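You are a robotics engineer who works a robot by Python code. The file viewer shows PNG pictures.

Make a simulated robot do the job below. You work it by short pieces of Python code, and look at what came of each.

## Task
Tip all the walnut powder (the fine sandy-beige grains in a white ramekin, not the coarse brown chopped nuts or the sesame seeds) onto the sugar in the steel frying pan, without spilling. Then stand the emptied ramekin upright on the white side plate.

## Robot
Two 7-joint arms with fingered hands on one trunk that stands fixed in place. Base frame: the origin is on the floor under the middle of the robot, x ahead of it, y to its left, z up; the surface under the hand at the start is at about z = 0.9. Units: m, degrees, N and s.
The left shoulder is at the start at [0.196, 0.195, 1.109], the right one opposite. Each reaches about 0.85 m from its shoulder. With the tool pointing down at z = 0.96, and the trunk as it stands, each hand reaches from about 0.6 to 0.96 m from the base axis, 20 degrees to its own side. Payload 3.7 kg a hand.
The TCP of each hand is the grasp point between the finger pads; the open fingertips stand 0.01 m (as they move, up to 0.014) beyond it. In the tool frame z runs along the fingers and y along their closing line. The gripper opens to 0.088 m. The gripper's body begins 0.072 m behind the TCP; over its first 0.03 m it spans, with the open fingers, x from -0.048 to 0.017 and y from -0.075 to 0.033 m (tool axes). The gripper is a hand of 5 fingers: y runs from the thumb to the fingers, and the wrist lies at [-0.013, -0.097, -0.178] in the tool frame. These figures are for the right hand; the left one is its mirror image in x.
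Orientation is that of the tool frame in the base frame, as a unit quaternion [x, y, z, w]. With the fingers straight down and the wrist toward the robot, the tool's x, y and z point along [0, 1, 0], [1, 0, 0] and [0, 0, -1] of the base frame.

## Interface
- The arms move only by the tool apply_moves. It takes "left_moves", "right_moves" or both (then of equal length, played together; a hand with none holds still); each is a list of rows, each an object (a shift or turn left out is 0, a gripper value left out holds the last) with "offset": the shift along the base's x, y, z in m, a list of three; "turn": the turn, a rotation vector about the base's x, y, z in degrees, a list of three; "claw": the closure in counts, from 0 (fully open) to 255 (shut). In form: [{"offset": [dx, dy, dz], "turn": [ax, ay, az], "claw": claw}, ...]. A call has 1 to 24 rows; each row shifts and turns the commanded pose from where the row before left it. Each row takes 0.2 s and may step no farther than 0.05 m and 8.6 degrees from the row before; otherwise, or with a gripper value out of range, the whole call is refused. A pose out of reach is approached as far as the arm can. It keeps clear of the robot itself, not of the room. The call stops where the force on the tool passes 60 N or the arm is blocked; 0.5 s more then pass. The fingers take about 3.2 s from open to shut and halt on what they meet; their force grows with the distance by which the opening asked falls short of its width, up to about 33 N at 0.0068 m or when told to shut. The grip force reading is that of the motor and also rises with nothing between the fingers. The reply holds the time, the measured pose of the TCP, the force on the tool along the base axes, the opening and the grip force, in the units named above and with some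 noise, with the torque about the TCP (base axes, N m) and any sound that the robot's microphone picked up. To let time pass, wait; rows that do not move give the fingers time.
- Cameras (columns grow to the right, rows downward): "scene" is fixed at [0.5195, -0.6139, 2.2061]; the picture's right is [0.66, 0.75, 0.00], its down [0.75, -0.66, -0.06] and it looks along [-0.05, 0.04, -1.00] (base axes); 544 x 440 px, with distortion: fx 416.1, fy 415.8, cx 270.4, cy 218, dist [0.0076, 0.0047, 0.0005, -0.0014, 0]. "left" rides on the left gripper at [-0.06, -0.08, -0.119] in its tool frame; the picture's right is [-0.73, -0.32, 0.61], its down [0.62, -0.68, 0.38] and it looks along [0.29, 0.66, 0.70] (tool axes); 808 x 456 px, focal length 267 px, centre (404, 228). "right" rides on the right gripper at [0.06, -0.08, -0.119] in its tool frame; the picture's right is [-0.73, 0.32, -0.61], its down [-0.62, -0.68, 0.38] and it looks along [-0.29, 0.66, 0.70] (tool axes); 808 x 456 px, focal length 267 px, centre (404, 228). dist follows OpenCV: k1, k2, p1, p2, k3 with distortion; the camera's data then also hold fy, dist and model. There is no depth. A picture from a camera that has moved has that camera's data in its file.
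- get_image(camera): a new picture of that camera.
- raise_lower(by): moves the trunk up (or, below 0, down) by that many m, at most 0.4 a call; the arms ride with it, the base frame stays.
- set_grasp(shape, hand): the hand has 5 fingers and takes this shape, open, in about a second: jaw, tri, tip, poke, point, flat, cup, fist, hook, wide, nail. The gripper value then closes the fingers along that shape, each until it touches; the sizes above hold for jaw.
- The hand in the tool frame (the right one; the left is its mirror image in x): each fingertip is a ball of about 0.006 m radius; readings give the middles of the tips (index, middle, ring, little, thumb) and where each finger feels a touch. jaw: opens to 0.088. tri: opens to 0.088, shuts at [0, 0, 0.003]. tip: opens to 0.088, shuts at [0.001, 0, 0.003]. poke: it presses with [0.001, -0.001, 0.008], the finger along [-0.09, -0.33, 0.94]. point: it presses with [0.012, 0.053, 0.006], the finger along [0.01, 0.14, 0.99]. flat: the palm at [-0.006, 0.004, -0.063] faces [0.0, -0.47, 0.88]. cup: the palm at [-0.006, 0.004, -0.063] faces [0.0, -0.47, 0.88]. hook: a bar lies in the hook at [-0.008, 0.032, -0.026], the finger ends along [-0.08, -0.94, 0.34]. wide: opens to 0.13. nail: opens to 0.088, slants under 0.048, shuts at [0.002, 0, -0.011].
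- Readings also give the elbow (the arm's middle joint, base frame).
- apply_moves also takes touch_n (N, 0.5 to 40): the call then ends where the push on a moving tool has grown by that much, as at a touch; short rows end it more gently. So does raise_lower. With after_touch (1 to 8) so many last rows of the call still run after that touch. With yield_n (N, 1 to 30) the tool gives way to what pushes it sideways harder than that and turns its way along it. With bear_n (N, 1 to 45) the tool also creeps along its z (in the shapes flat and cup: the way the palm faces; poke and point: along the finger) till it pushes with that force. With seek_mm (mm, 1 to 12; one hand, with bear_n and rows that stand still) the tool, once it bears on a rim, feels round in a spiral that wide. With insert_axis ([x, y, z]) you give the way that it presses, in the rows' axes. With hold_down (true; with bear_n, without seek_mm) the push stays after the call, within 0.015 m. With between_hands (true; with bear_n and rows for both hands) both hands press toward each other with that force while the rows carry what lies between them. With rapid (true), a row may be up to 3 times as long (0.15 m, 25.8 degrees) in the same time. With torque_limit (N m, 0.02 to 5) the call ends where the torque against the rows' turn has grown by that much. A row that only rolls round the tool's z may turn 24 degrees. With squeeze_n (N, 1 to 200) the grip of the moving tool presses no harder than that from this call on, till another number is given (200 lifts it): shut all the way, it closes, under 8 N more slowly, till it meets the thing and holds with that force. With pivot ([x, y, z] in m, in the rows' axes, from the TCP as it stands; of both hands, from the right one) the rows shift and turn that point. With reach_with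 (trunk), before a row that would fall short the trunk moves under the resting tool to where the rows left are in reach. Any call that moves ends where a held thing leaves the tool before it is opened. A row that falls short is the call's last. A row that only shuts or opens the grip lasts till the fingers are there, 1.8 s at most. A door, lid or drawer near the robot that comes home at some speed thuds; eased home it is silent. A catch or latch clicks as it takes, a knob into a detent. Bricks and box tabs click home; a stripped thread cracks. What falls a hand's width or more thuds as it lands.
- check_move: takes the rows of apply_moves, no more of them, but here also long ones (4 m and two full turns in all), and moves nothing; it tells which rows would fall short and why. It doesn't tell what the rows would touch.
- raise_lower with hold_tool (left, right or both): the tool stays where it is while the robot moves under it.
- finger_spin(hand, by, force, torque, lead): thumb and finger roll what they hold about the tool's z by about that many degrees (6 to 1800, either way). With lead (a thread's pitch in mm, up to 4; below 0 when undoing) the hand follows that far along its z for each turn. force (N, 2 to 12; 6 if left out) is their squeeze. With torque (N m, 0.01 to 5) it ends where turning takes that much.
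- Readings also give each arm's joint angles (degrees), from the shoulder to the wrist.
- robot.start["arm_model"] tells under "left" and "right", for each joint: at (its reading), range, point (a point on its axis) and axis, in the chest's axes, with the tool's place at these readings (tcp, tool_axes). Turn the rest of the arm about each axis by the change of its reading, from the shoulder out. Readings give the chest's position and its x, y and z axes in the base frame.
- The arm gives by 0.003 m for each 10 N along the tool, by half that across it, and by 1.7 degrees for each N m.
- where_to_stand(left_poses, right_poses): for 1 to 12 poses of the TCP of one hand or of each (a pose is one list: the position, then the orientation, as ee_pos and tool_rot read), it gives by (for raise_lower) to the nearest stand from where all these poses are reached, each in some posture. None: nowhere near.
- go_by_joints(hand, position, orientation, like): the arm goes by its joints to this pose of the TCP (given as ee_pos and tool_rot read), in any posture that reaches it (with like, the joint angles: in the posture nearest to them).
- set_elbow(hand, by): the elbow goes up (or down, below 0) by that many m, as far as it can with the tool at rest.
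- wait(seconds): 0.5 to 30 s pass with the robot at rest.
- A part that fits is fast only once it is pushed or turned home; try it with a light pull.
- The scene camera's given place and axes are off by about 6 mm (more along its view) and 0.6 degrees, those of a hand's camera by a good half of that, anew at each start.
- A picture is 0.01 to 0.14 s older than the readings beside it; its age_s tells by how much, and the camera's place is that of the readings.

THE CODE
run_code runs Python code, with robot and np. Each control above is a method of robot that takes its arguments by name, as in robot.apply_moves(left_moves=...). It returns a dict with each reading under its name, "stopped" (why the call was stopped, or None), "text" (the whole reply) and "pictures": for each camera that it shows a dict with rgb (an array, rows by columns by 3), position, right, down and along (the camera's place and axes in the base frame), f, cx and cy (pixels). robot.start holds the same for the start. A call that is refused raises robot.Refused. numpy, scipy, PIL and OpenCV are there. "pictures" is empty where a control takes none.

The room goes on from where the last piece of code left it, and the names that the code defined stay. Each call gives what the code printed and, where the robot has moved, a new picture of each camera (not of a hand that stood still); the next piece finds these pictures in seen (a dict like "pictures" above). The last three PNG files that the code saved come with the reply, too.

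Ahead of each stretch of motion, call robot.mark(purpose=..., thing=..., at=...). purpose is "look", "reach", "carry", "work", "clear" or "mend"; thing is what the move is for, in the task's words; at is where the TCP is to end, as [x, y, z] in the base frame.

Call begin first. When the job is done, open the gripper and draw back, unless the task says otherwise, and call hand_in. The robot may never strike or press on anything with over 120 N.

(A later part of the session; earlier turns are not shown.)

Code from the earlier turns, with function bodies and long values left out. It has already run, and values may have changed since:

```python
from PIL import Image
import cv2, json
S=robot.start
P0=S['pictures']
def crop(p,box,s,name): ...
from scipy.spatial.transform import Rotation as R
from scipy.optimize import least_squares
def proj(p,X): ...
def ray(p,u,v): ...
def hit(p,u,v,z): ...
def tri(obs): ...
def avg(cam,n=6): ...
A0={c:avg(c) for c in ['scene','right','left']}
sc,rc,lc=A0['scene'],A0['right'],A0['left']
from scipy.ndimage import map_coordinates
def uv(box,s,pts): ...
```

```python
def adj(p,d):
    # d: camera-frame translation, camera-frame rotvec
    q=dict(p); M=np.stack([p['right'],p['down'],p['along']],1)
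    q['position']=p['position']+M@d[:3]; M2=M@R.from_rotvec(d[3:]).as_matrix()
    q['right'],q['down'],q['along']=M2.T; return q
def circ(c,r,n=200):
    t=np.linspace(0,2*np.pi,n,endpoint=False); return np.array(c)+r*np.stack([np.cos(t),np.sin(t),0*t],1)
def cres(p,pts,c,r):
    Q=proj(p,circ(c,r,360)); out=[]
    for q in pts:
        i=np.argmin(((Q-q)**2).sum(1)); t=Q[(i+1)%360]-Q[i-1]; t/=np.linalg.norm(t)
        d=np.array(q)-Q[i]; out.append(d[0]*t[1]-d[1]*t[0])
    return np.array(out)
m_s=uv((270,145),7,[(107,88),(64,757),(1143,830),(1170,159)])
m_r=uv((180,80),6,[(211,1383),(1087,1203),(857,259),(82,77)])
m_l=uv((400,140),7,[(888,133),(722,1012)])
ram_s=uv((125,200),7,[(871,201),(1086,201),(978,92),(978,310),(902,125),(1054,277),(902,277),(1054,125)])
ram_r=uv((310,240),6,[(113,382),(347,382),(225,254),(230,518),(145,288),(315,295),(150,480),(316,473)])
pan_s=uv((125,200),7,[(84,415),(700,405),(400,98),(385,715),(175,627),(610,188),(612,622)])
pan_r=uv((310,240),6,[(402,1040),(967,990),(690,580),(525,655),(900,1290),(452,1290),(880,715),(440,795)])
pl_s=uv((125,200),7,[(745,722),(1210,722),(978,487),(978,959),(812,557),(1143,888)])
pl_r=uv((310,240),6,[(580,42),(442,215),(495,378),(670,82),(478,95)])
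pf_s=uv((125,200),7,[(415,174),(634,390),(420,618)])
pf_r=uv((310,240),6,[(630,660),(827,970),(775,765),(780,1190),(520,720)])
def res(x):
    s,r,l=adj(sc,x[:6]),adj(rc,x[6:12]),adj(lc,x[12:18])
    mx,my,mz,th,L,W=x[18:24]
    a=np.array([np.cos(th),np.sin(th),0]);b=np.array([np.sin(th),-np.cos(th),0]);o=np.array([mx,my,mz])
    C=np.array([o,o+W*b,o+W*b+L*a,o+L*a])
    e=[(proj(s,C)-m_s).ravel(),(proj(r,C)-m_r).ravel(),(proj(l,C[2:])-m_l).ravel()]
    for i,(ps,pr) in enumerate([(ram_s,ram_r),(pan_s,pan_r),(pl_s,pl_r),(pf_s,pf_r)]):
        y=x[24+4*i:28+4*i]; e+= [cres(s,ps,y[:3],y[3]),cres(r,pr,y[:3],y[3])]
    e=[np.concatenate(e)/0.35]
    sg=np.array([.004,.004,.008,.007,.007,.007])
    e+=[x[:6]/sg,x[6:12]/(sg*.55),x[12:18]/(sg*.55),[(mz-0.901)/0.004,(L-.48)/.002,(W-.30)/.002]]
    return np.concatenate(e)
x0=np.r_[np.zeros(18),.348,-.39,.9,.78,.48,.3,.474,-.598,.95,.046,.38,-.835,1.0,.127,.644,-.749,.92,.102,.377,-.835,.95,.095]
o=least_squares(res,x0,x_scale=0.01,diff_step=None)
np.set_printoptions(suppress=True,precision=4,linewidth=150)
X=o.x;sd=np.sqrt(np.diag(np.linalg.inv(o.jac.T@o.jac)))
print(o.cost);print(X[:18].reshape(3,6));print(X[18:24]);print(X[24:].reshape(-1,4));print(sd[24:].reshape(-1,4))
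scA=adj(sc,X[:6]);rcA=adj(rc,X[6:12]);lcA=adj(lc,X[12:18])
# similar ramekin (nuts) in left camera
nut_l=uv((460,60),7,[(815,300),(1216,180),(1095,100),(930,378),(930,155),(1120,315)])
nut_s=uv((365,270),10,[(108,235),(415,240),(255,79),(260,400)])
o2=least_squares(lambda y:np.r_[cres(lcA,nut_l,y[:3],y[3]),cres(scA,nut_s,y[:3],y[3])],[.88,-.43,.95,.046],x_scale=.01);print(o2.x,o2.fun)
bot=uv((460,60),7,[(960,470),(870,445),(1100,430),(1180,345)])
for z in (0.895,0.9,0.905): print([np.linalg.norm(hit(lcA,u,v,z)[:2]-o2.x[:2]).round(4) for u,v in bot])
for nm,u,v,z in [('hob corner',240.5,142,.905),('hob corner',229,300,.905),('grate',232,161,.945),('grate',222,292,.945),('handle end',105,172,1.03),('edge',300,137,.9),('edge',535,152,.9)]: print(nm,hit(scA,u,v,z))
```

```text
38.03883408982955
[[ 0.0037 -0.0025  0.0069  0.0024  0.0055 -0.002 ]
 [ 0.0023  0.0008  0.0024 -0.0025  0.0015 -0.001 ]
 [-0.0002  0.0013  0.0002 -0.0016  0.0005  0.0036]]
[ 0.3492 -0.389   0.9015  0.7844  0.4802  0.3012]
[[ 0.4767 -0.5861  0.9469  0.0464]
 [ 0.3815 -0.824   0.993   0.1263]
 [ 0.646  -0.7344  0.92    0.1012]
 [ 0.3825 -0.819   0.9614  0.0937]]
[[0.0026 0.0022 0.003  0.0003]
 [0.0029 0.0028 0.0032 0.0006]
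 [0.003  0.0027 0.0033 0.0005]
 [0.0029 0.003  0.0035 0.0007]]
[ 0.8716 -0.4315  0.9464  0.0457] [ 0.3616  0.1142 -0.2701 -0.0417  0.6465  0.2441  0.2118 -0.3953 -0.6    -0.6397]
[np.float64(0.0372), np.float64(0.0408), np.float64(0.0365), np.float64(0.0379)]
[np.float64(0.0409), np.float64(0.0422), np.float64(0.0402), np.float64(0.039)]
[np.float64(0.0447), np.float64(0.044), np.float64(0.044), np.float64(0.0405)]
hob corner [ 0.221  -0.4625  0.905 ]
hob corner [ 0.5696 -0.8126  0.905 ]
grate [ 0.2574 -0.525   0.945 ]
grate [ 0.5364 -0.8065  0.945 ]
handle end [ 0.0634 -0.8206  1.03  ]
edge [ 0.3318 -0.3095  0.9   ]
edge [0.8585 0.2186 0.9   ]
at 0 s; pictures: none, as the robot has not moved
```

```python
AM=S['arm_model']['right']
CP=np.array(S['chest position']);CA=np.array(S['chest axes']).T
at=np.array(AM['at']);rng=np.array(AM['range']);PT=np.array(AM['point']);AX=np.array(AM['axis']);AX/=np.linalg.norm(AX,axis=1)[:,None]
TA=R.from_matrix(np.array(AM['tool_axes']).T).as_matrix()
def rod(a,t):
    K=np.array([[0,-a[2],a[1]],[a[2],0,-a[0]],[-a[1],a[0],0]]);return np.eye(3)+np.sin(t)*K+(1-np.cos(t))*K@K
def fk(q):
    M=np.eye(3);t=np.zeros(3);pts=[]
    for i in range(7):
        pts.append(M@PT[i]+t)
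        Ri=rod(AX[i],np.radians(q[i]-at[i])); t=t+M@(PT[i]-Ri@PT[i]); M=M@Ri
    return CP+CA@(M@AM['tcp']+t), CA@M@TA, CP+np.array(pts)@CA.T
print(fk(at))
mid=rng.mean(1);half=(rng[:,1]-rng[:,0])/2
def ik(p,M,q0):
    def f(q):
        a,b,pts=fk(q)
        return np.r_[(a-p)*300,R.from_matrix(b@M.T).as_rotvec()*60,0.3*((q-mid)/half)**3,(q-q0)*0.003,max(0,1.06-pts[3][2])*20]
    o=least_squares(f,np.clip(q0,rng[:,0]+.1,rng[:,1]-.1),bounds=(rng[:,0],rng[:,1]),max_nfev=60)
    return o.x,np.linalg.norm(o.fun[:6])
def Rz(a): return R.from_euler('z',a,degrees=True).as_matrix()
def G(p):
    p=np.radians(p);return np.array([[np.sin(p),0,np.cos(p)],[0,-1,0],[np.cos(p),0,-np.sin(p)]]).T
RAM=np.array([.4767,-.5861,.901]);PAN=np.array([.3815,-.823,.993]);PLATE=np.array([.646,-.7344,.908])
H=.046;RR=.046;HG=.032
def pourpose(az,delta,th,lip,p):
    # az: world azimuth of pour direction; delta: pour dir. relative to the fingers' azimuth
    B=Rz(az)@R.from_euler('y',th,degrees=True).as_matrix()
    return np.array(lip)-B@[RR,0,H-HG], B@Rz(-delta)@G(p)
def rowsfor(poses,p0,M0):
    rows=[]
    for p,M in poses:
        rows.append({'offset':[float(v) for v in p-p0],'turn':[float(v) for v in R.from_matrix(M@M0.T).as_rotvec(degrees=True)]});p0,M0=p,M
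    return rows
p0=np.array(S['right_ee_pos']);M0=R.from_quat(S['right_tool_rot']).as_matrix()
for pit in (35,45):
  for psi in (-45,-30,-15,0,15,30,45):
    g=(RAM+[0,0,HG],Rz(psi)@G(pit))
    q,e=ik(*g,at)
    pl=(PLATE+[0,0,HG],Rz(psi)@G(pit)); q2,e2=ik(*pl,q)
    print(pit,psi,q.round(),round(e,2),fk(q)[2][[3,5]].round(2).tolist(),'| plate',q2.round(),round(e2,2))
    print('    ',robot.check_move(right_moves=rowsfor([(g[0]-0.08*g[1][:,2]+[0,0,.03],g[1]),g],p0,M0))['text'][:400])
```

```text
(array([ 0.3254, -0.4603,  1.3619]), array([[-0.0008,  1.    , -0.0006],
       [ 1.    ,  0.0008,  0.    ],
       [-0.    , -0.0006, -1.    ]]), array([[ 0.1966, -0.1249,  1.1087],
       [ 0.1966, -0.1949,  1.1087],
       [ 0.153 , -0.2738,  1.1517],
       [ 0.0697, -0.455 ,  1.2757],
       [ 0.1106, -0.477 ,  1.3674],
       [ 0.2286, -0.473 ,  1.5397],
       [ 0.2618, -0.4729,  1.4957]]))
35 -45 [ 154.  106. -135.  128.   16. -110.  172.] 0.04 [[0.15, -0.52, 1.05], [0.44, -0.41, 1.02]] | plate [116.  75. -99.  72.  29. -79. 166.] 0.0
     right hand would fall short: row 1, 2 (row 1: joint 4 at its end (1 is at the shoulder); short by 0.155 m and 58.0 degrees; another posture of the arm reaches the last pose; with reach_with the robot looks for a place from which the rows are in reach)
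right fingertips at the last pose, as now bent (base frame): [[0.445, -0.623, 0.937], [0.439, -0.619, 0.925], [0.432, -0.612, 0.915], [0.418, -0.596
35 -30 [ 118.  110. -106.  132.   16.  -89.  172.] 0.01 [[0.11, -0.52, 1.1], [0.39, -0.43, 1.02]] | plate [105.  83. -87.  79.  25. -66. 158.] 0.0
     right hand would fall short: row 1, 2 (row 1: joint 4 at its end (1 is at the shoulder); short by 0.121 m and 41.0 degrees; another posture of the arm reaches the last pose; with reach_with the robot looks for a place from which the rows are in reach)
right fingertips at the last pose, as now bent (base frame): [[0.456, -0.63, 0.937], [0.449, -0.628, 0.925], [0.44, -0.622, 0.915], [0.423, -0.61, 0
35 -15 [ 122.  120. -109.  132.   12.  -69.  160.] 0.01 [[0.06, -0.5, 1.09], [0.35, -0.45, 1.02]] | plate [109.  89. -93.  81.  27. -48. 150.] 0.0
     every row is in reach
right fingertips at the last pose, as now bent (base frame): [[0.468, -0.634, 0.937], [0.461, -0.633, 0.925], [0.451, -0.631, 0.915], [0.431, -0.623, 0.914], [0.49, -0.537, 0.934]]
35 0 [ 132.  128. -112.  129.   19.  -48.  138.] 0.01 [[0.02, -0.47, 1.06], [0.32, -0.49, 1.02]] | plate [114.  92. -98.  77.  36. -29. 134.] 0.0
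     every row is in reach
right fingertips at the last pose, as now bent (base frame): [[0.481, -0.635, 0.937], [0.474, -0.636, 0.925], [0.463, -0.636, 0.915], [0.443, -0.634, 0.914], [0.477, -0.536, 0.934]]
35 15 [ 62. 126. -81. 122. 143.  28.  38.] 0.0 [[0.11, -0.48, 1.26], [0.3, -0.53, 1.02]] | plate [ 16. 101. -19.  68. 121.  -2.  60.] 0.0
     every row is in reach
right fingertips at the last pose, as now bent (base frame): [[0.493, -0.632, 0.937], [0.487, -0.635, 0.925], [0.477, -0.637, 0.915], [0.456, -0.641, 0.914], [0.464, -0.537, 0.934]]
35 30 [ 79. 125. -90. 113.  88.  12.  78.] 0.01 [[0.07, -0.49, 1.21], [0.3, -0.58, 1.02]] | plate [ 71.  87. -54.  52. 146. -27.   9.] 0.01
     every row is in reach
right fingertips at the last pose, as now bent (base frame): [[0.505, -0.626, 0.937], [0.499, -0.63, 0.925], [0.49, -0.635, 0.915], [0.471, -0.644, 0.914], [0.452, -0.542, 0.934]]
35 45 [ 125.  125. -106.  102.  135.  -28.    8.] 0.0 [[0.03, -0.48, 1.08], [0.3, -0.63, 1.02]] | plate [ 99.  69. -68.  12. 148. -61. -15.] 0.42
     every row is in reach
right fingertips at the last pose, as now bent (base frame): [[0.514, -0.617, 0.937], [0.51, -0.623, 0.925], [0.502, -0.63, 0.915], [0.486, -0.643, 0.914], [0.441, -0.55, 0.934]]
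45 -45 [ 126.  101. -106.  126.   33. -107.  172.] 0.02 [[0.16, -0.53, 1.1], [0.45, -0.42, 1.05]] | plate [111.  73. -87.  67.  34. -82. 151.] 0.0
     right hand would fall short: row 1 (row 1: joint 4 at its end (1 is at the shoulder); short by 0.108 m and 41.0 degrees; another posture of the arm reaches the last pose; with reach_with the robot looks for a place from which the rows are in reach)
right fingertips at the last pose, as now bent (base frame): [[0.445, -0.624, 0.936], [0.438, -0.618, 0.926], [0.429, -0.61, 0.918], [0.416, -0.594, 0.
45 -30 [ 88. 109. -77. 130.  32. -86. 171.] 0.01 [[0.13, -0.52, 1.16], [0.41, -0.43, 1.05]] | plate [ 92.  80. -66.  74.  31. -71. 141.] 0.0
     every row is in reach
right fingertips at the last pose, as now bent (base frame): [[0.456, -0.631, 0.936], [0.448, -0.627, 0.926], [0.437, -0.621, 0.918], [0.42, -0.609, 0.92], [0.502, -0.543, 0.934]]
45 -15 [106. 116. -93. 131.  26. -71. 155.] 0.01 [[0.08, -0.51, 1.14], [0.37, -0.46, 1.05]] | plate [103.  86. -81.  77.  38. -55. 133.] 0.0
     every row is in reach
right fingertips at the last pose, as now bent (base frame): [[0.468, -0.634, 0.936], [0.459, -0.633, 0.926], [0.448, -0.63, 0.918], [0.428, -0.623, 0.92], [0.49, -0.537, 0.934]]
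45 0 [ 121.  124. -102.  128.   29.  -54.  133.] 0.01 [[0.04, -0.49, 1.1], [0.34, -0.49, 1.05]] | plate [110.  90. -89.  75.  49. -38. 115.] 0.0
     every row is in reach
right fingertips at the last pose, as now bent (base frame): [[0.481, -0.635, 0.936], [0.472, -0.636, 0.926], [0.46, -0.636, 0.918], [0.44, -0.634, 0.92], [0.477, -0.536, 0.934]]
45 15 [ 122.  127. -102.  123.   43.  -37.  110.] 0.01 [[0.02, -0.48, 1.09], [0.32, -0.53, 1.05]] | plate [110.  90. -90.  67.  78. -26.  78.] 0.0
     every row is in reach
right fingertips at the last pose, as now bent (base frame): [[0.494, -0.632, 0.936], [0.485, -0.635, 0.926], [0.474, -0.638, 0.918], [0.453, -0.642, 0.92], [0.464, -0.537, 0.934]]
45 30 [ 72. 126. -82. 115. 127.   5.  38.] 0.0 [[0.08, -0.48, 1.24], [0.31, -0.57, 1.05]] | plate [ 86.  87. -63.  54. 120. -31.  26.] 0.0
     every row is in reach
right fingertips at the last pose, as now bent (base frame): [[0.505, -0.625, 0.936], [0.498, -0.631, 0.926], [0.487, -0.637, 0.918], [0.469, -0.646, 0.92], [0.452, -0.542, 0.934]]
45 45 [109. 123. -96. 105. 128. -24.  15.] 0.0 [[0.04, -0.49, 1.13], [0.31, -0.61, 1.05]] | plate [ 96.  75. -62.  27. 132. -54.  -6.] 0.01
     every row is in reach
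right fingertips at the last pose, as now bent (base frame): [[0.514, -0.617, 0.936], [0.509, -0.624, 0.926], [0.5, -0.632, 0.918], [0.484, -0.646, 0.92], [0.441, -0.55, 0.934]]
at 0 s; pictures: scene
```

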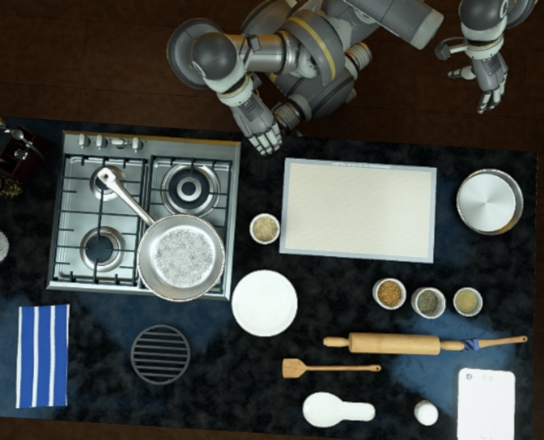

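```python
pit=40
g=(RAM+[0,0,HG],Rz(0)@G(pit))
qg,_=ik(*g,at)
CAM=np.array([.06,-.08,-.119])
def pourpath(delta,az0,az1,thm=135,n=9,zl=1.02):
    out=[]
    for th in np.linspace(0,thm,n+1):
        az=az0+(az1-az0)*th/thm
        d=np.array([np.cos(np.radians(az)),np.sin(np.radians(az)),0])
        lip=PAN-0.015*d; lip[2]=np.interp(th,[0,60,135],[1.07,zl,zl])
        out.append(pourpose(az,delta,th,lip,pit))
    return out
for delta in (15,0,-20):
  for az0,az1 in [(0,0),(-15,-15),(-15,15),(0,30),(15,15),(-30,-30),(0,50),(20,50)]:
    pp=pourpath(delta,az0,az1)
    q=qg;Q=[];E=[];W=[]
    for a in pp:
        q,e=ik(*a,q);Q.append(q);E.append(e);W.append(fk(q)[2])
    Q=np.array(Q);W=np.array(W)
    marg=np.minimum(Q-rng[:,0],rng[:,1]-Q).min(0)
    t=robot.check_move(right_moves=rowsfor([(g[0]-0.08*g[1][:,2]+[0,0,.03],g[1]),g,(g[0]+[0,0,.12],g[1])]+pp,p0,M0))['text'].split('\n')[0]
    print(delta,az0,az1,'err',round(max(E),2),'marg',marg.round(),'travel',np.abs(np.diff(Q,axis=0)).sum(0).round(),'elbz',W[:,3,2].min().round(2),'wr',W[-1,5].round(2),'cam',(pp[-1][0]+pp[-1][1]@CAM).round(3))
    print('     ',t[:200])
```

```text
15 0 0 err 0.0 marg [42. 17. 66. 47. 98. 27. 85.] travel [148.  29.  70.  40.  23.  42.  49.] elbz 1.1 wr [ 0.54 -0.69  1.07] cam [ 0.497 -0.732  0.997]
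      every row is in reach
15 -15 -15 err 4.07 marg [ 9. 17. 65.  9. 78. 25. 57.] travel [180.  27.  84.  88.  43.  32.  95.] elbz 1.09 wr [ 0.56 -0.72  1.07] cam [ 0.517 -0.765  0.997]
      right hand would fall short: row 13 (row 13: the arm is stretched; short by 0.015 m and 17.0 degrees; the last pose is in reach with the trunk moved by -0.05 m; with reach_with the robot looks for a p
15 -15 15 err 0.0 marg [ 47.  17.  65.  45. 107.  29.  57.] travel [123.  25.  59.  30.  21.  28.  68.] elbz 1.1 wr [ 0.5  -0.65  1.07] cam [ 0.47  -0.705  0.997]
      every row is in reach
15 0 30 err 0.0 marg [46. 17. 66. 55. 96. 29. 85.] travel [83. 21. 39. 17. 52. 40. 49.] elbz 1.1 wr [ 0.46 -0.63  1.07] cam [ 0.436 -0.687  0.997]
      every row is in reach
15 15 15 err 0.0 marg [ 34.  22.  67.  65.  78.  25. 118.] travel [132.  24.  61.  13.  50.  39.  14.] elbz 1.07 wr [ 0.5  -0.65  1.07] cam [ 0.47  -0.705  0.997]
      every row is in reach
15 -30 -30 err 15.36 marg [ 9. 21. 65.  9. 68. 17. 40.] travel [180.  19.  85.  93.  73.  22. 112.] elbz 1.09 wr [ 0.56 -0.73  1.07] cam [ 0.527 -0.802  0.997]
      right hand would fall short: row 11, 12, 13 (row 11: the arm is stretched; short by 0.012 m and 13.0 degrees; no clear posture reaches the last pose from here; with reach_with the robot looks for a pl
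15 0 50 err 0.0 marg [46. 17. 66. 45. 94. 45. 85.] travel [49. 16. 30. 33. 74. 24. 54.] elbz 1.1 wr [ 0.39 -0.61  1.07] cam [ 0.386 -0.676  0.997]
      every row is in reach
15 20 50 err 0.0 marg [ 31.  25.  68.  45.  73.  45. 133.] travel [58.  8. 22. 35. 91. 15. 17.] elbz 1.06 wr [ 0.39 -0.61  1.07] cam [ 0.386 -0.676  0.997]
      every row is in reach
0 0 0 err 0.84 marg [ 12.  19.  67.   9.  79.  27. 118.] travel [189.  31.  85.  67.  32.  37.  45.] elbz 1.07 wr [ 0.56 -0.72  1.09] cam [ 0.513 -0.743  1.013]
      right hand would fall short: row 13 (row 13: the arm is stretched; short by 0.004 m and 3.0 degrees; the last pose is in reach with the trunk moved by -0.05 m; with reach_with the robot looks for a pl
0 -15 -15 err 12.15 marg [12. 15. 66.  9. 73. 21. 81.] travel [177.  31.  91.  82.  33.  48.  79.] elbz 1.1 wr [ 0.56 -0.73  1.09] cam [ 0.529 -0.78   1.013]
      right hand would fall short: row 11, 12, 13 (row 11: the arm is stretched; short by 0.007 m and 7.0 degrees; no clear posture reaches the last pose from here; it does with the tool turned by [-2.0, 1.
0 -15 15 err 0.0 marg [46. 15. 66. 51. 93. 30. 81.] travel [137.  32.  67.  40.  21.  39.  60.] elbz 1.1 wr [ 0.53 -0.68  1.09] cam [ 0.488 -0.712  1.013]
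      every row is in reach
0 0 30 err 0.0 marg [ 35.  19.  67.  64.  79.  31. 119.] travel [121.  25.  54.  24.  44.  33.  30.] elbz 1.07 wr [ 0.49 -0.65  1.09] cam [ 0.455 -0.688  1.013]
      every row is in reach
0 15 15 err 0.0 marg [ 27.  27.  70.  54.  66.  29. 140.] travel [155.  20.  64.  18.  41.  24.  12.] elbz 1.06 wr [ 0.53 -0.68  1.09] cam [ 0.488 -0.712  1.013]
      every row is in reach
0 -30 -30 err 23.21 marg [13. 16. 65.  9. 63. 14. 55.] travel [176.  26.  85.  92.  69.  40. 104.] elbz 1.1 wr [ 0.55 -0.73  1.1 ] cam [ 0.535 -0.819  1.013]
      right hand would fall short: row 10, 11, 12, 13 (row 10: the arm is stretched; short by 0.007 m and 7.0 degrees; no clear posture reaches the last pose from here; with reach_with the robot looks for a
0 0 50 err 0.0 marg [ 35.  19.  67.  51.  77.  39. 119.] travel [76. 20. 40. 46. 72. 25. 44.] elbz 1.07 wr [ 0.43 -0.62  1.09] cam [ 0.405 -0.671  1.013]
      every row is in reach
0 20 50 err 0.0 marg [ 27.  34.  73.  43.  64.  38. 148.] travel [77.  9. 27. 51. 84. 12. 28.] elbz 1.07 wr [ 0.43 -0.62  1.09] cam [ 0.405 -0.671  1.013]
      every row is in reach
-20 0 0 err 12.73 marg [ 15.  24.  71.   9.  63.  21. 150.] travel [194.  30.  85.  47.  41.  26.  27.] elbz 1.06 wr [ 0.56 -0.73  1.11] cam [ 0.53  -0.766  1.03 ]
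      right hand would fall short: row 10, 11, 12, 13 (row 10: the arm is stretched; short by 0.007 m and 7.0 degrees; no clear posture reaches the last pose from here; with reach_with the robot looks for a
-20 -15 -15 err 23.66 marg [ 16.  19.  67.   9.  59.  14. 123.] travel [187.  34.  89.  68.  39.  48.  48.] elbz 1.06 wr [ 0.55 -0.73  1.11] cam [ 0.54  -0.806  1.03 ]
      right hand would fall short: row 10, 11, 12, 13 (row 10: the arm is stretched; short by 0.013 m and 15.0 degrees; no clear posture reaches the last pose from here; with reach_with the robot looks for 
-20 -15 15 err 2.15 marg [ 15.  19.  67.   9.  63.  27. 125.] travel [188.  39.  89.  68.  37.  35.  51.] elbz 1.06 wr [ 0.56 -0.72  1.11] cam [ 0.51  -0.729  1.03 ]
      right hand would fall short: row 10, 11, 12, 13 (row 10: the arm is stretched; short by 0.003 m and 3.0 degrees; the last pose is in reach with the trunk moved by -0.05 m; with reach_with the robot lo
-20 0 30 err 0.0 marg [ 26.  26.  71.  32.  64.  31. 153.] travel [155.  33.  70.  44.  41.  21.  30.] elbz 1.06 wr [ 0.53 -0.69  1.11] cam [ 0.482 -0.699  1.03 ]
      every row is in reach
-20 15 15 err 1.76 marg [ 15.  23.  93.   9.  34.  28. 156.] travel [153.  25.  60.  46.  43.  10.  27.] elbz 1.11 wr [ 0.56 -0.72  1.11] cam [ 0.51  -0.729  1.03 ]
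      right hand would fall short: row 4, 5, 13 (row 4: the arm is stretched; short by 0.007 m and 1.0 degrees; the last pose is in reach with the trunk moved by -0.05 m; with reach_with the robot looks for
-20 -30 -30 err 34.16 marg [17. 14. 66.  9. 60.  7. 88.] travel [174.  34.  94.  83.  42.  61.  77.] elbz 1.09 wr [ 0.54 -0.74  1.12] cam [ 0.539 -0.848  1.03 ]
      right hand would fall short: row 9, 10, 11, 12, 13 (row 9: the arm is stretched; short by 0.004 m and 4.0 degrees; no clear posture reaches the last pose from here; with reach_with the robot looks for
-20 0 50 err 0.01 marg [ 26.  28.  71.  23.  64.  33. 153.] travel [121.  31.  88.  87.  63.  27.  57.] elbz 1.06 wr [ 0.48 -0.64  1.11] cam [ 0.433 -0.672  1.03 ]
      every row is in reach
-20 20 50 err 6.83 marg [ 73.  31.  86.   9.  20.  31. 142.] travel [132.  16. 110.  69. 101.  20.  59.] elbz 1.14 wr [ 0.48 -0.64  1.11] cam [ 0.433 -0.672  1.03 ]
      right hand would fall short: row 4, 5, 6, 7, 8 (row 4: the arm is stretched; short by 0.022 m and 3.0 degrees; another posture of the arm reaches the last pose; with reach_with the robot looks for a p
at 0 s; pictures: scene
```

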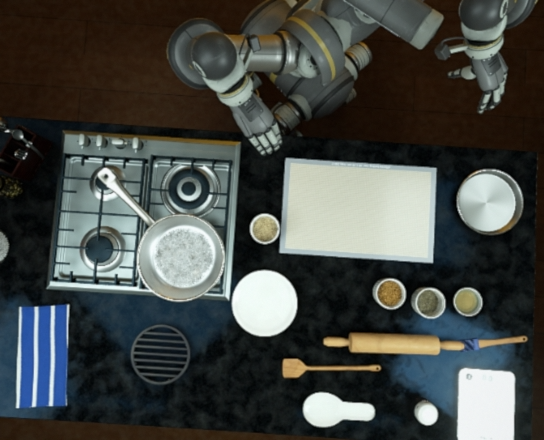

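```python
from scipy.spatial.transform import Slerp
def ease(n):
    t=np.linspace(0,1,n+1)[1:]; return 0.35*t+0.65*(3*t*t-2*t**3)
def seg(a,b,n,via=None):
    sl=Slerp([0,1],R.from_matrix([a[1],b[1]]));out=[]
    for s in np.clip(ease(n),0,1):
        p=a[0]*(1-s)+b[0]*s if via is None else a[0]*(1-s)**2+2*s*(1-s)*np.array(via)+b[0]*s*s
        out.append((p,sl(s).as_matrix()))
    return out
cur=(p0.copy(),M0.copy())
def show(r):
    print('\n'.join(l for l in r['text'].split('\n') if not l.startswith('left_') and not l.startswith('chest ax')))
def play(poses,claws=None,**kw):
    global cur,last
    rows=rowsfor(poses,*cur)
    if claws is not None:
        for r_,c in zip(rows,claws):
            if c is not None: r_['claw']=int(c)
    last=robot.apply_moves(right_moves=rows,**kw)
    cur=poses[-1] if not last['stopped'] else (np.array(last['right_ee_pos']),R.from_quat(last['right_tool_rot']).as_matrix())
    show(last);return last
def lim(poses,c=None):
    rows=rowsfor(poses,*(c or cur));return max(np.linalg.norm(r['offset']) for r in rows),max(np.linalg.norm(r['turn']) for r in rows)
pit=38;psi=-12
MG=Rz(psi)@G(pit)
pre=(RAM+[0,0,HG+0.07]+Rz(psi)@[-0.025,0,0],MG)
path=seg(cur,pre,18,via=[0.42,-0.56,1.2])
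print(lim(path));t=robot.check_move(right_moves=rowsfor(path+[(RAM+[0,0,HG],MG)],*cur))['text'];print(t)
if 'every row is in reach' in t and lim(path)[1]<8.6:
    robot.mark(purpose='reach',thing='white ramekin of walnut powder',at=[float(v) for v in RAM+[0,0,HG]])
    r=robot.set_grasp(shape='wide',hand='right');print(r['right_fingertips'],r['right_opening'])
    play(path)
```

```text
(np.float64(0.02929409919273506), np.float64(8.14957037323763))
every row is in reach
right fingertips at the last pose, as now bent (base frame): [[0.471, -0.635, 0.937], [0.463, -0.634, 0.925], [0.452, -0.632, 0.916], [0.432, -0.625, 0.916], [0.487, -0.537, 0.934]]
[[0.005, 0.0689, -0.0089], [-0.0092, 0.07, -0.0096], [-0.0234, 0.0684, -0.0123], [-0.0377, 0.062, -0.0275], [-0.0016, -0.0699, -0.0125]] 0.1195
time_s: 5.0
right_ee_pos: [0.4525, -0.5789, 1.0028]
right_tool_rot: [0.894, -0.094, 0.436, 0.044]
right_ft_force: [0.3, -0.5, 0.5]
right_wrist_torque: [-0.01, 0.0, -0.03]
right_opening: 0.1292
right_finger_force: 0.1
right_shape: wide
right_fingertips: [[0.0056, 0.0714, -0.0124], [-0.0085, 0.0709, -0.0111], [-0.0232, 0.0721, -0.0133], [-0.0382, 0.064, -0.0298], [0.0, -0.0706, -0.0129]]
right_joint angles: [123.5, 127.0, -93.0, 137.1, 30.9, -70.0, 140.8]
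right_elbow: [0.0203, -0.4796, 1.0949]
right joints allow a turn about the tool's z of: [60.0, -360.0]
trunk travel left (down, up): [-0.134, 0.281]
chest position: [0.1792, -0.0001, 1.1188]
at 5 s; pictures: scene, right
```

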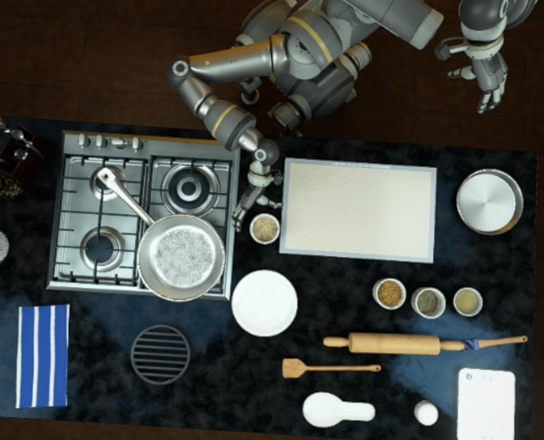

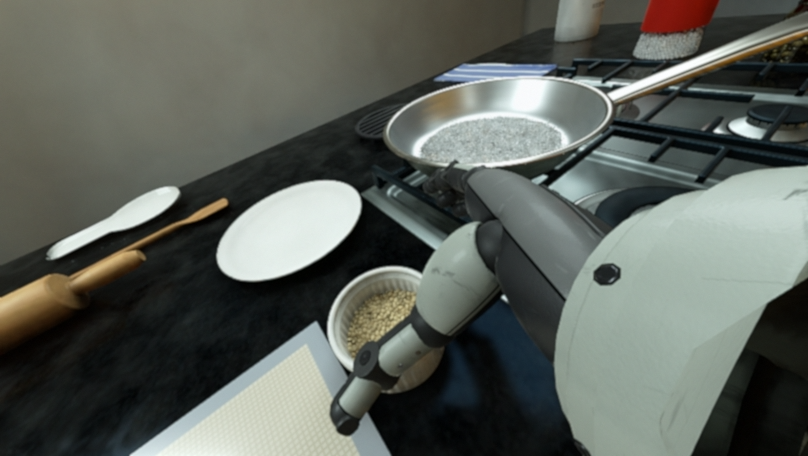

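```python
r1=avg('right');s1=avg('scene',3)
crop(r1,(305,250,465,410),7,'a.png')
crop(r1,(205,165,375,295),7,'b.png')
crop(r1,(370,60,640,220),5,'c.png')
```

```text
at 5 s; pictures: a.png, b.png, c.png
```

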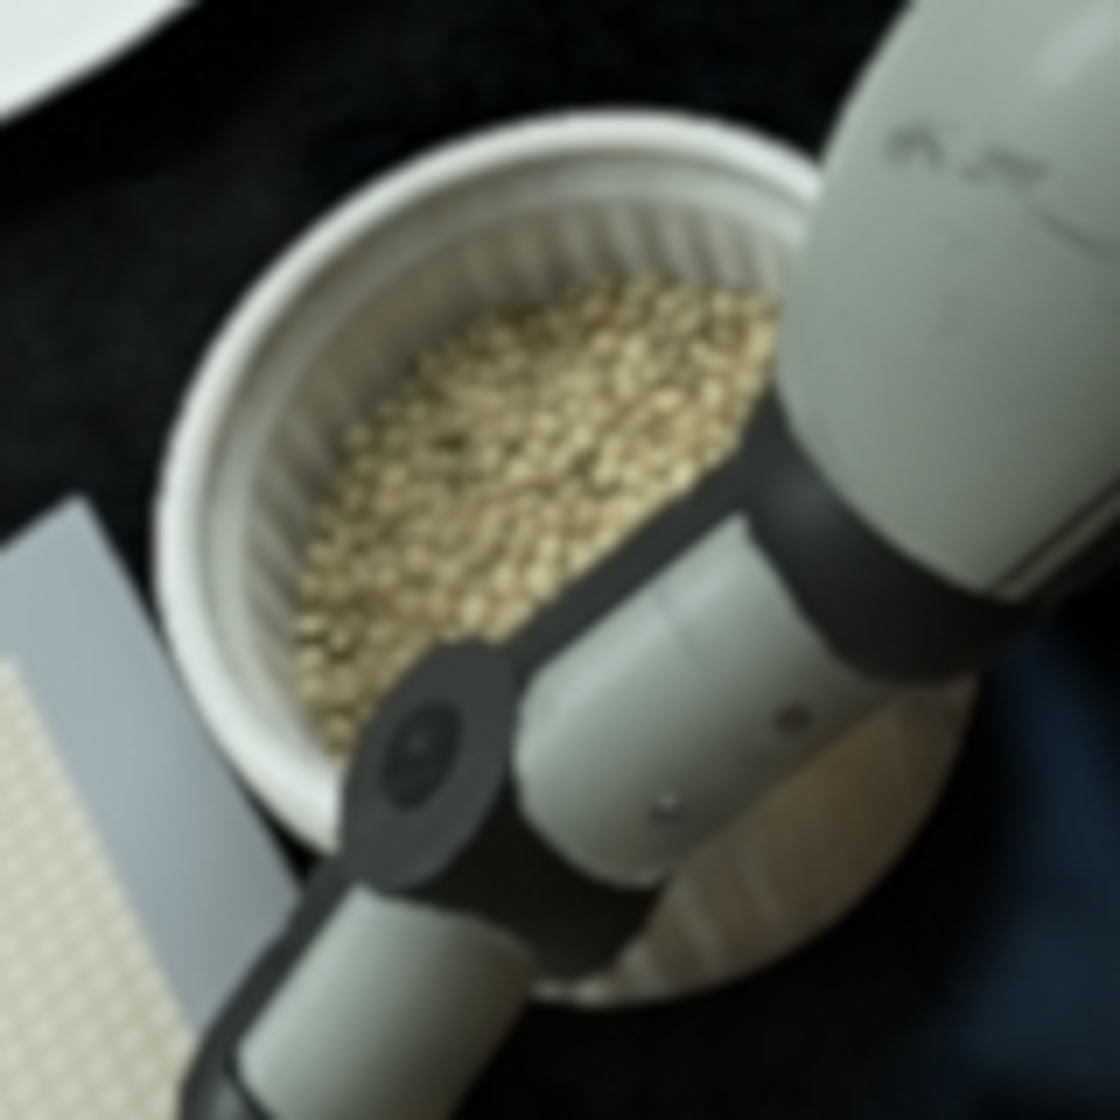

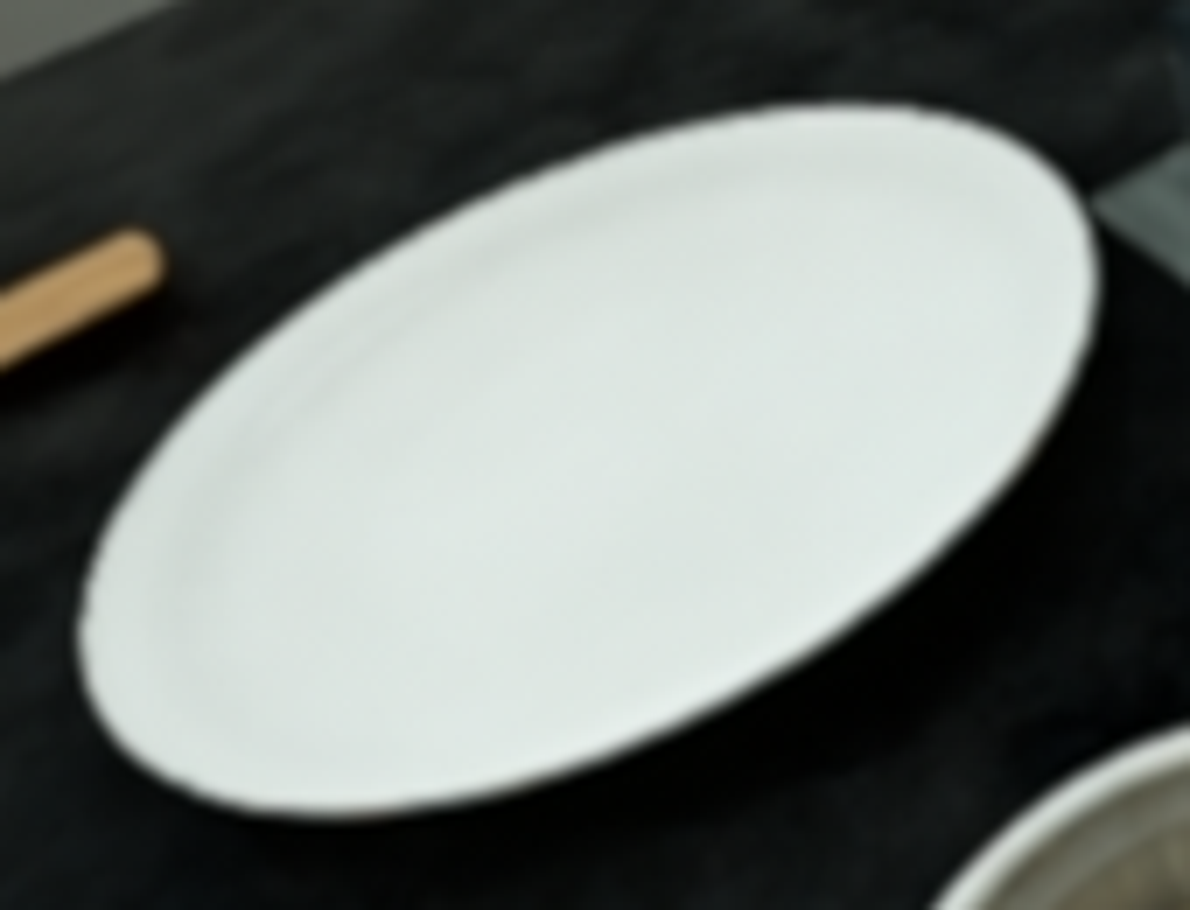

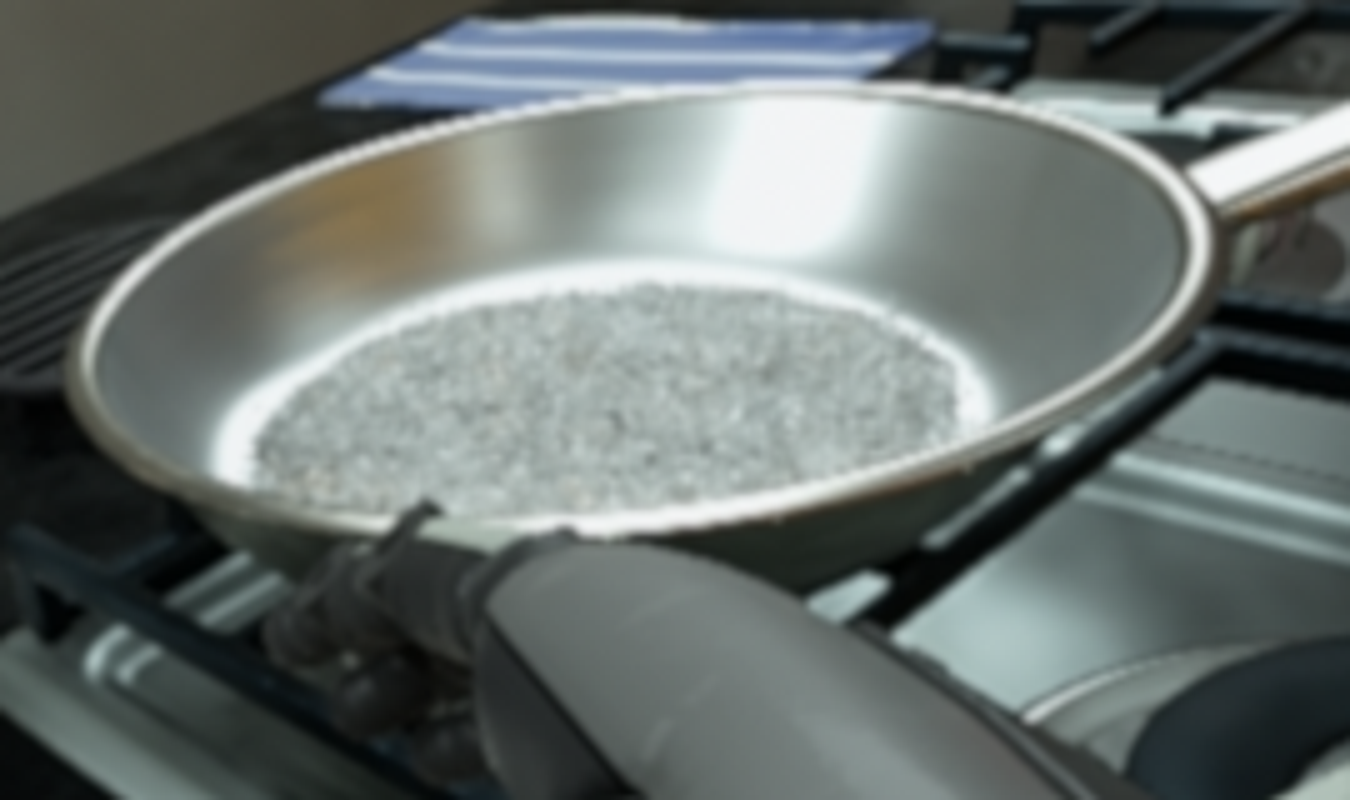

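```python
ram_1=uv((305,250),7,[(154,540),(175,400),(240,278-30),(350,180-8),(480,125),(620,108),(750,130),(815,165),(180,690),(250,800),(320,852)])
bot_1=uv((305,250),7,[(620,1008),(740,980),(850,900),(930,795)])
pl_1=uv((205,165),7,[(77,635),(130,760),(330,822),(600,760),(850,632),(1030,460),(1102,280),(1030,143),(850,101),(600,148),(350,272),(160,445)])
pan_1=uv((370,60),5,[(76,360),(160,250),(400,132),(800,81),(1100,128),(1218,245),(1150,352),(900,480),(700,528),(200,492)])
m_1=uv((305,250),7,[(79,490)])
def res2(x):
    r=adj(r1,x[6:12]);e=[]
    for i,pr in enumerate([ram_1,pan_1,pl_1]):
        y=x[24+4*i:28+4*i];e.append(cres(r,pr,y[:3],y[3]))
    mx,my,mz,th,L,W=x[18:24]
    e.append((proj(r,np.array([mx,my,mz])+W*np.array([np.sin(th),-np.cos(th),0]))-m_1).ravel())
    e.append(cres(r,bot_1,[x[24],x[25],mz+0.001],x[40]))
    return np.r_[res(x),np.concatenate(e)/0.7]
o=least_squares(res2,np.r_[X,0.04],x_scale=.01);X2=o.x;sd=np.sqrt(np.diag(np.linalg.inv(o.jac.T@o.jac)))
print(o.cost);print(X2[:18].reshape(3,6));print(X2[18:24]);print(X2[24:40].reshape(-1,4),X2[40]);print(sd[24:40].reshape(-1,4))
print((o.fun[-39:]*.7).round(1))
scA=adj(sc,X2[:6]);DC=X2[6:12];r1A=adj(r1,DC)
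im=sc['rgb'];wht=im[292:312,255:275].mean((0,1))
for nm,(u,v) in dict(near=(265,229),nuts=(390,293),mid=(427,302),oil=(466,301)).items():
    c=im[v-5:v+6,u-5:u+6].mean((0,1));print(nm,c.round(),(c/wht/(c/wht)[0]).round(2))
print('grate corner',tri([(scA,222,293),(r1A,374,167)]))
print('sugar far edge',[np.linalg.norm(hit(r1A,500,116.5,z)[:2]-X2[28:30]).round(3) for z in (.945,.95,.955,.96)])
l1=avg('left',10)
w=np.array([1,1/1.03,1.0])
crop(np.clip(l1['rgb']*w*1.6,0,255),(512,70,640,138),10,'a.png')
crop(np.clip(r1['rgb']*w,0,255),(340,280,425,365),12,'b.png')
```

```text
96.14547871798091
[[ 0.0015 -0.0015 -0.0013  0.002   0.0033 -0.0007]
 [ 0.0058  0.0018 -0.001  -0.0072 -0.0007 -0.002 ]
 [ 0.0003  0.0016 -0.0014 -0.0019  0.0018  0.004 ]]
[ 0.346  -0.3914  0.8974  0.7833  0.4838  0.3036]
[[ 0.4753 -0.5911  0.9425  0.0466]
 [ 0.3779 -0.8308  0.992   0.1271]
 [ 0.645  -0.7416  0.9156  0.1022]
 [ 0.3788 -0.826   0.9595  0.0948]] 0.044640114205940475
[[0.0009 0.0011 0.0021 0.0002]
 [0.0009 0.0014 0.002  0.0003]
 [0.0011 0.0015 0.0021 0.0004]
 [0.0011 0.0017 0.0027 0.0006]]
[ 1.9  0.2 -3.8 -1.8  0.3  1.2  1.2  1.6  1.6  0.1 -0.8  1.5  1.6 -0.5  0.1 -0.  -0.   1.5  0.3 -0.7  1.1  0.3  0.6 -0.2  0.5 -0.3 -0.4 -0.4 -0.2
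  0.1  0.1 -0.1  0.  -0.1 -0.9 -0.6 -0.7  0.5  0.9]
near [178. 170. 125.] [1.   0.92 0.69]
nuts [151. 121.  61.] [1.   0.77 0.4 ]
mid [106. 107.  81.] [1.   0.96 0.74]
oil [159. 151.  95.] [1.   0.91 0.58]
grate corner (array([ 0.5342, -0.8165,  0.9411]), [array([-0.8, -0.4]), array([-1.8,  0.6])])
sugar far edge [np.float64(0.096), np.float64(0.084), np.float64(0.072), np.float64(0.061)]
at 5 s; pictures: a.png, b.png
```

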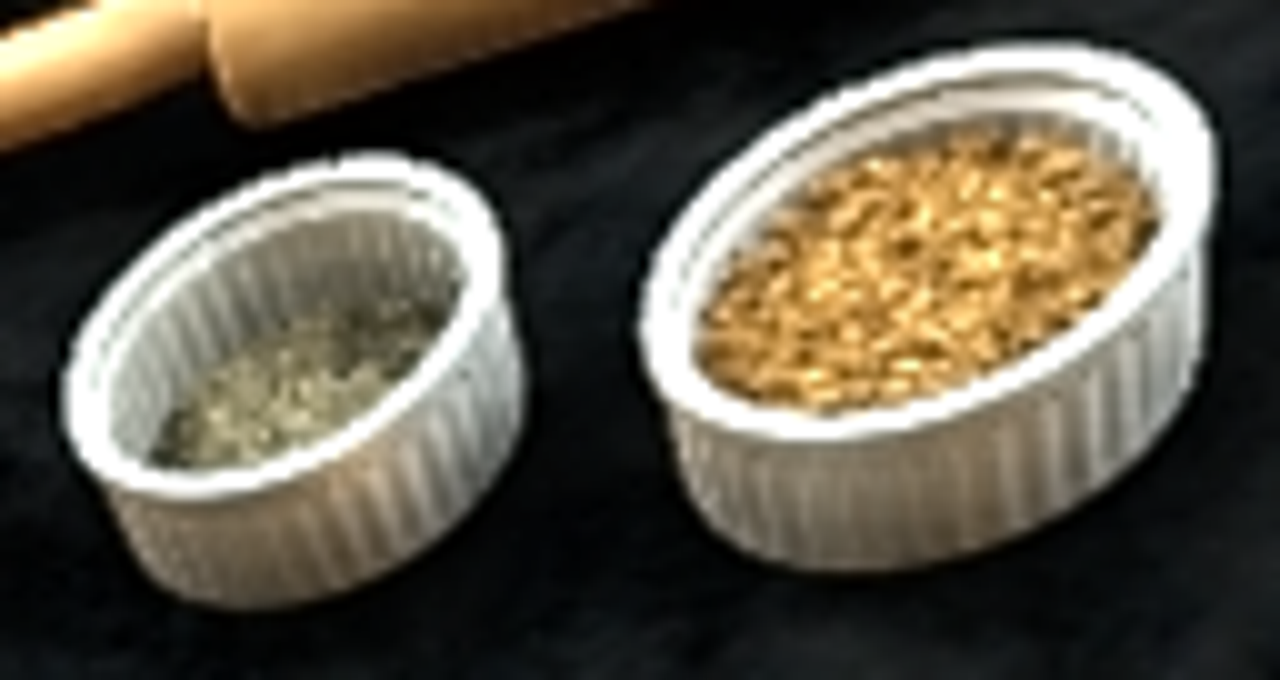

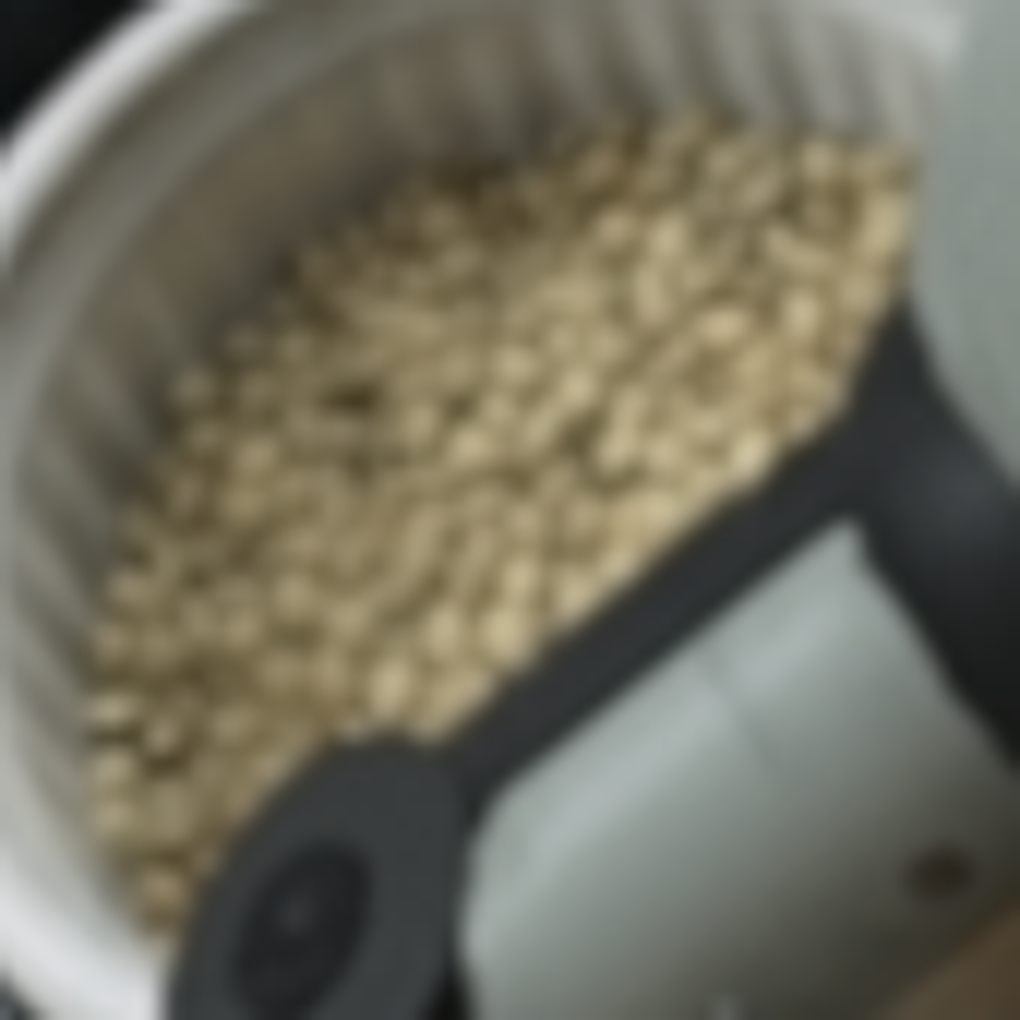

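```python
def snap(p,pA,pts,c,r,w=4):
    g=p['rgb'].mean(2);Q=proj(pA,circ(c,r,360));cc=Q.mean(0);out=[]
    for q in pts:
        i=np.argmin(((Q-q)**2).sum(1));t=Q[(i+1)%360]-Q[i-1];t/=np.linalg.norm(t);n=np.array([t[1],-t[0]])
        if n@(Q[i]-cc)<0:n=-n
        s=np.arange(-w,w,.1);pp=Q[i]+s[:,None]*n;v=map_coordinates(g,[pp[:,1],pp[:,0]],order=3)
        out.append(tuple(pp[np.argmin(np.gradient(v))]))
    return out
rcA=adj(rc,DC)
ram_1=snap(r1,r1A,ram_1,X2[24:27],X2[27]);pl_1=snap(r1,r1A,pl_1,X2[32:35],X2[35])
ram_s=snap(sc,scA,ram_s,X2[24:27],X2[27],2);pl_s=snap(sc,scA,pl_s,X2[32:35],X2[35],2)
ram_r=snap(rc,rcA,ram_r,X2[24:27],X2[27],2);pl_r=snap(rc,rcA,pl_r,X2[32:35],X2[35],2)
for off in (0,0.5):
    for p_,cx,cy in ((r1,404,228),(rc,404,228),(lc,404,228)): p_['cx']=cx-off;p_['cy']=cy-off
    o=least_squares(res2,X2,x_scale=.01,loss='soft_l1',f_scale=1.5);X3=o.x
    print(off,o.cost);print(X3[:18].reshape(3,6));print(X3[18:24]);print(X3[24:36].reshape(-1,4),X3[40])
DC=X3[6:12];r1A=adj(r1,DC);scA=adj(sc,X3[:6])
from PIL import ImageDraw
def over(p,box,s,name,sets):
    crop(p,box,s,name);im=Image.open(name);d=ImageDraw.Draw(im)
    for col,Q in sets:
        for u,v in Q:
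            x=(u-box[0]+.5)*s;y=(v-box[1]+.5)*s;d.ellipse([x-2,y-2,x+2,y+2],fill=col)
    im.save(name)
def meas(r): return np.array(r['right_ee_pos']),R.from_quat(r['right_tool_rot']).as_matrix()
pm,Mm=meas(last);tips=pm+np.array(last['right_fingertips'])@Mm.T
def balls(p,T,r=.006):
    out=[]
    for t in T:
        d=t-p['position'];a=np.cross(d,[0,0,1]);a/=np.linalg.norm(a);b=np.cross(d,a);b/=np.linalg.norm(b)
        out+=[t+r*(np.cos(k)*a+np.sin(k)*b) for k in np.linspace(0,6.28,30)]
    return proj(p,np.array(out))
over(r1,(310,150,490,450),5,'a.png',[('red',balls(r1,tips)),('lime',balls(r1A,tips)),('cyan',proj(r1A,circ(X3[24:27],X3[27],60)))])
print(cur[0],pm,R.from_matrix(Mm@cur[1].T).as_rotvec(degrees=True))
```

```text
0 53.99553428970779
[[ 0.0016 -0.0017 -0.0003  0.0023  0.0036 -0.001 ]
 [ 0.0052  0.002  -0.0013 -0.0068 -0.0003 -0.0017]
 [ 0.0002  0.0018 -0.0017 -0.002   0.0016  0.0044]]
[ 0.3459 -0.391   0.8977  0.7834  0.4835  0.3036]
[[ 0.4753 -0.5904  0.9416  0.046 ]
 [ 0.3778 -0.8298  0.9922  0.1267]
 [ 0.6443 -0.74    0.917   0.101 ]] 0.044231148419401116
0.5 52.28644103997842
[[ 0.0014 -0.0014  0.0004  0.0022  0.0036 -0.0016]
 [ 0.0048  0.0017 -0.0007 -0.0059 -0.0012 -0.0021]
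 [-0.0001  0.0013 -0.0019 -0.0013  0.001   0.0035]]
[ 0.3459 -0.3914  0.8976  0.7839  0.4834  0.3037]
[[ 0.4755 -0.5907  0.9415  0.046 ]
 [ 0.3782 -0.83    0.992   0.1266]
 [ 0.6445 -0.7403  0.9166  0.1009]] 0.04403446306003261
[ 0.4522 -0.5809  1.003 ] [ 0.4525 -0.5789  1.0028] [ 0.1895 -0.0165  0.0874]
at 5 s; pictures: a.png
```

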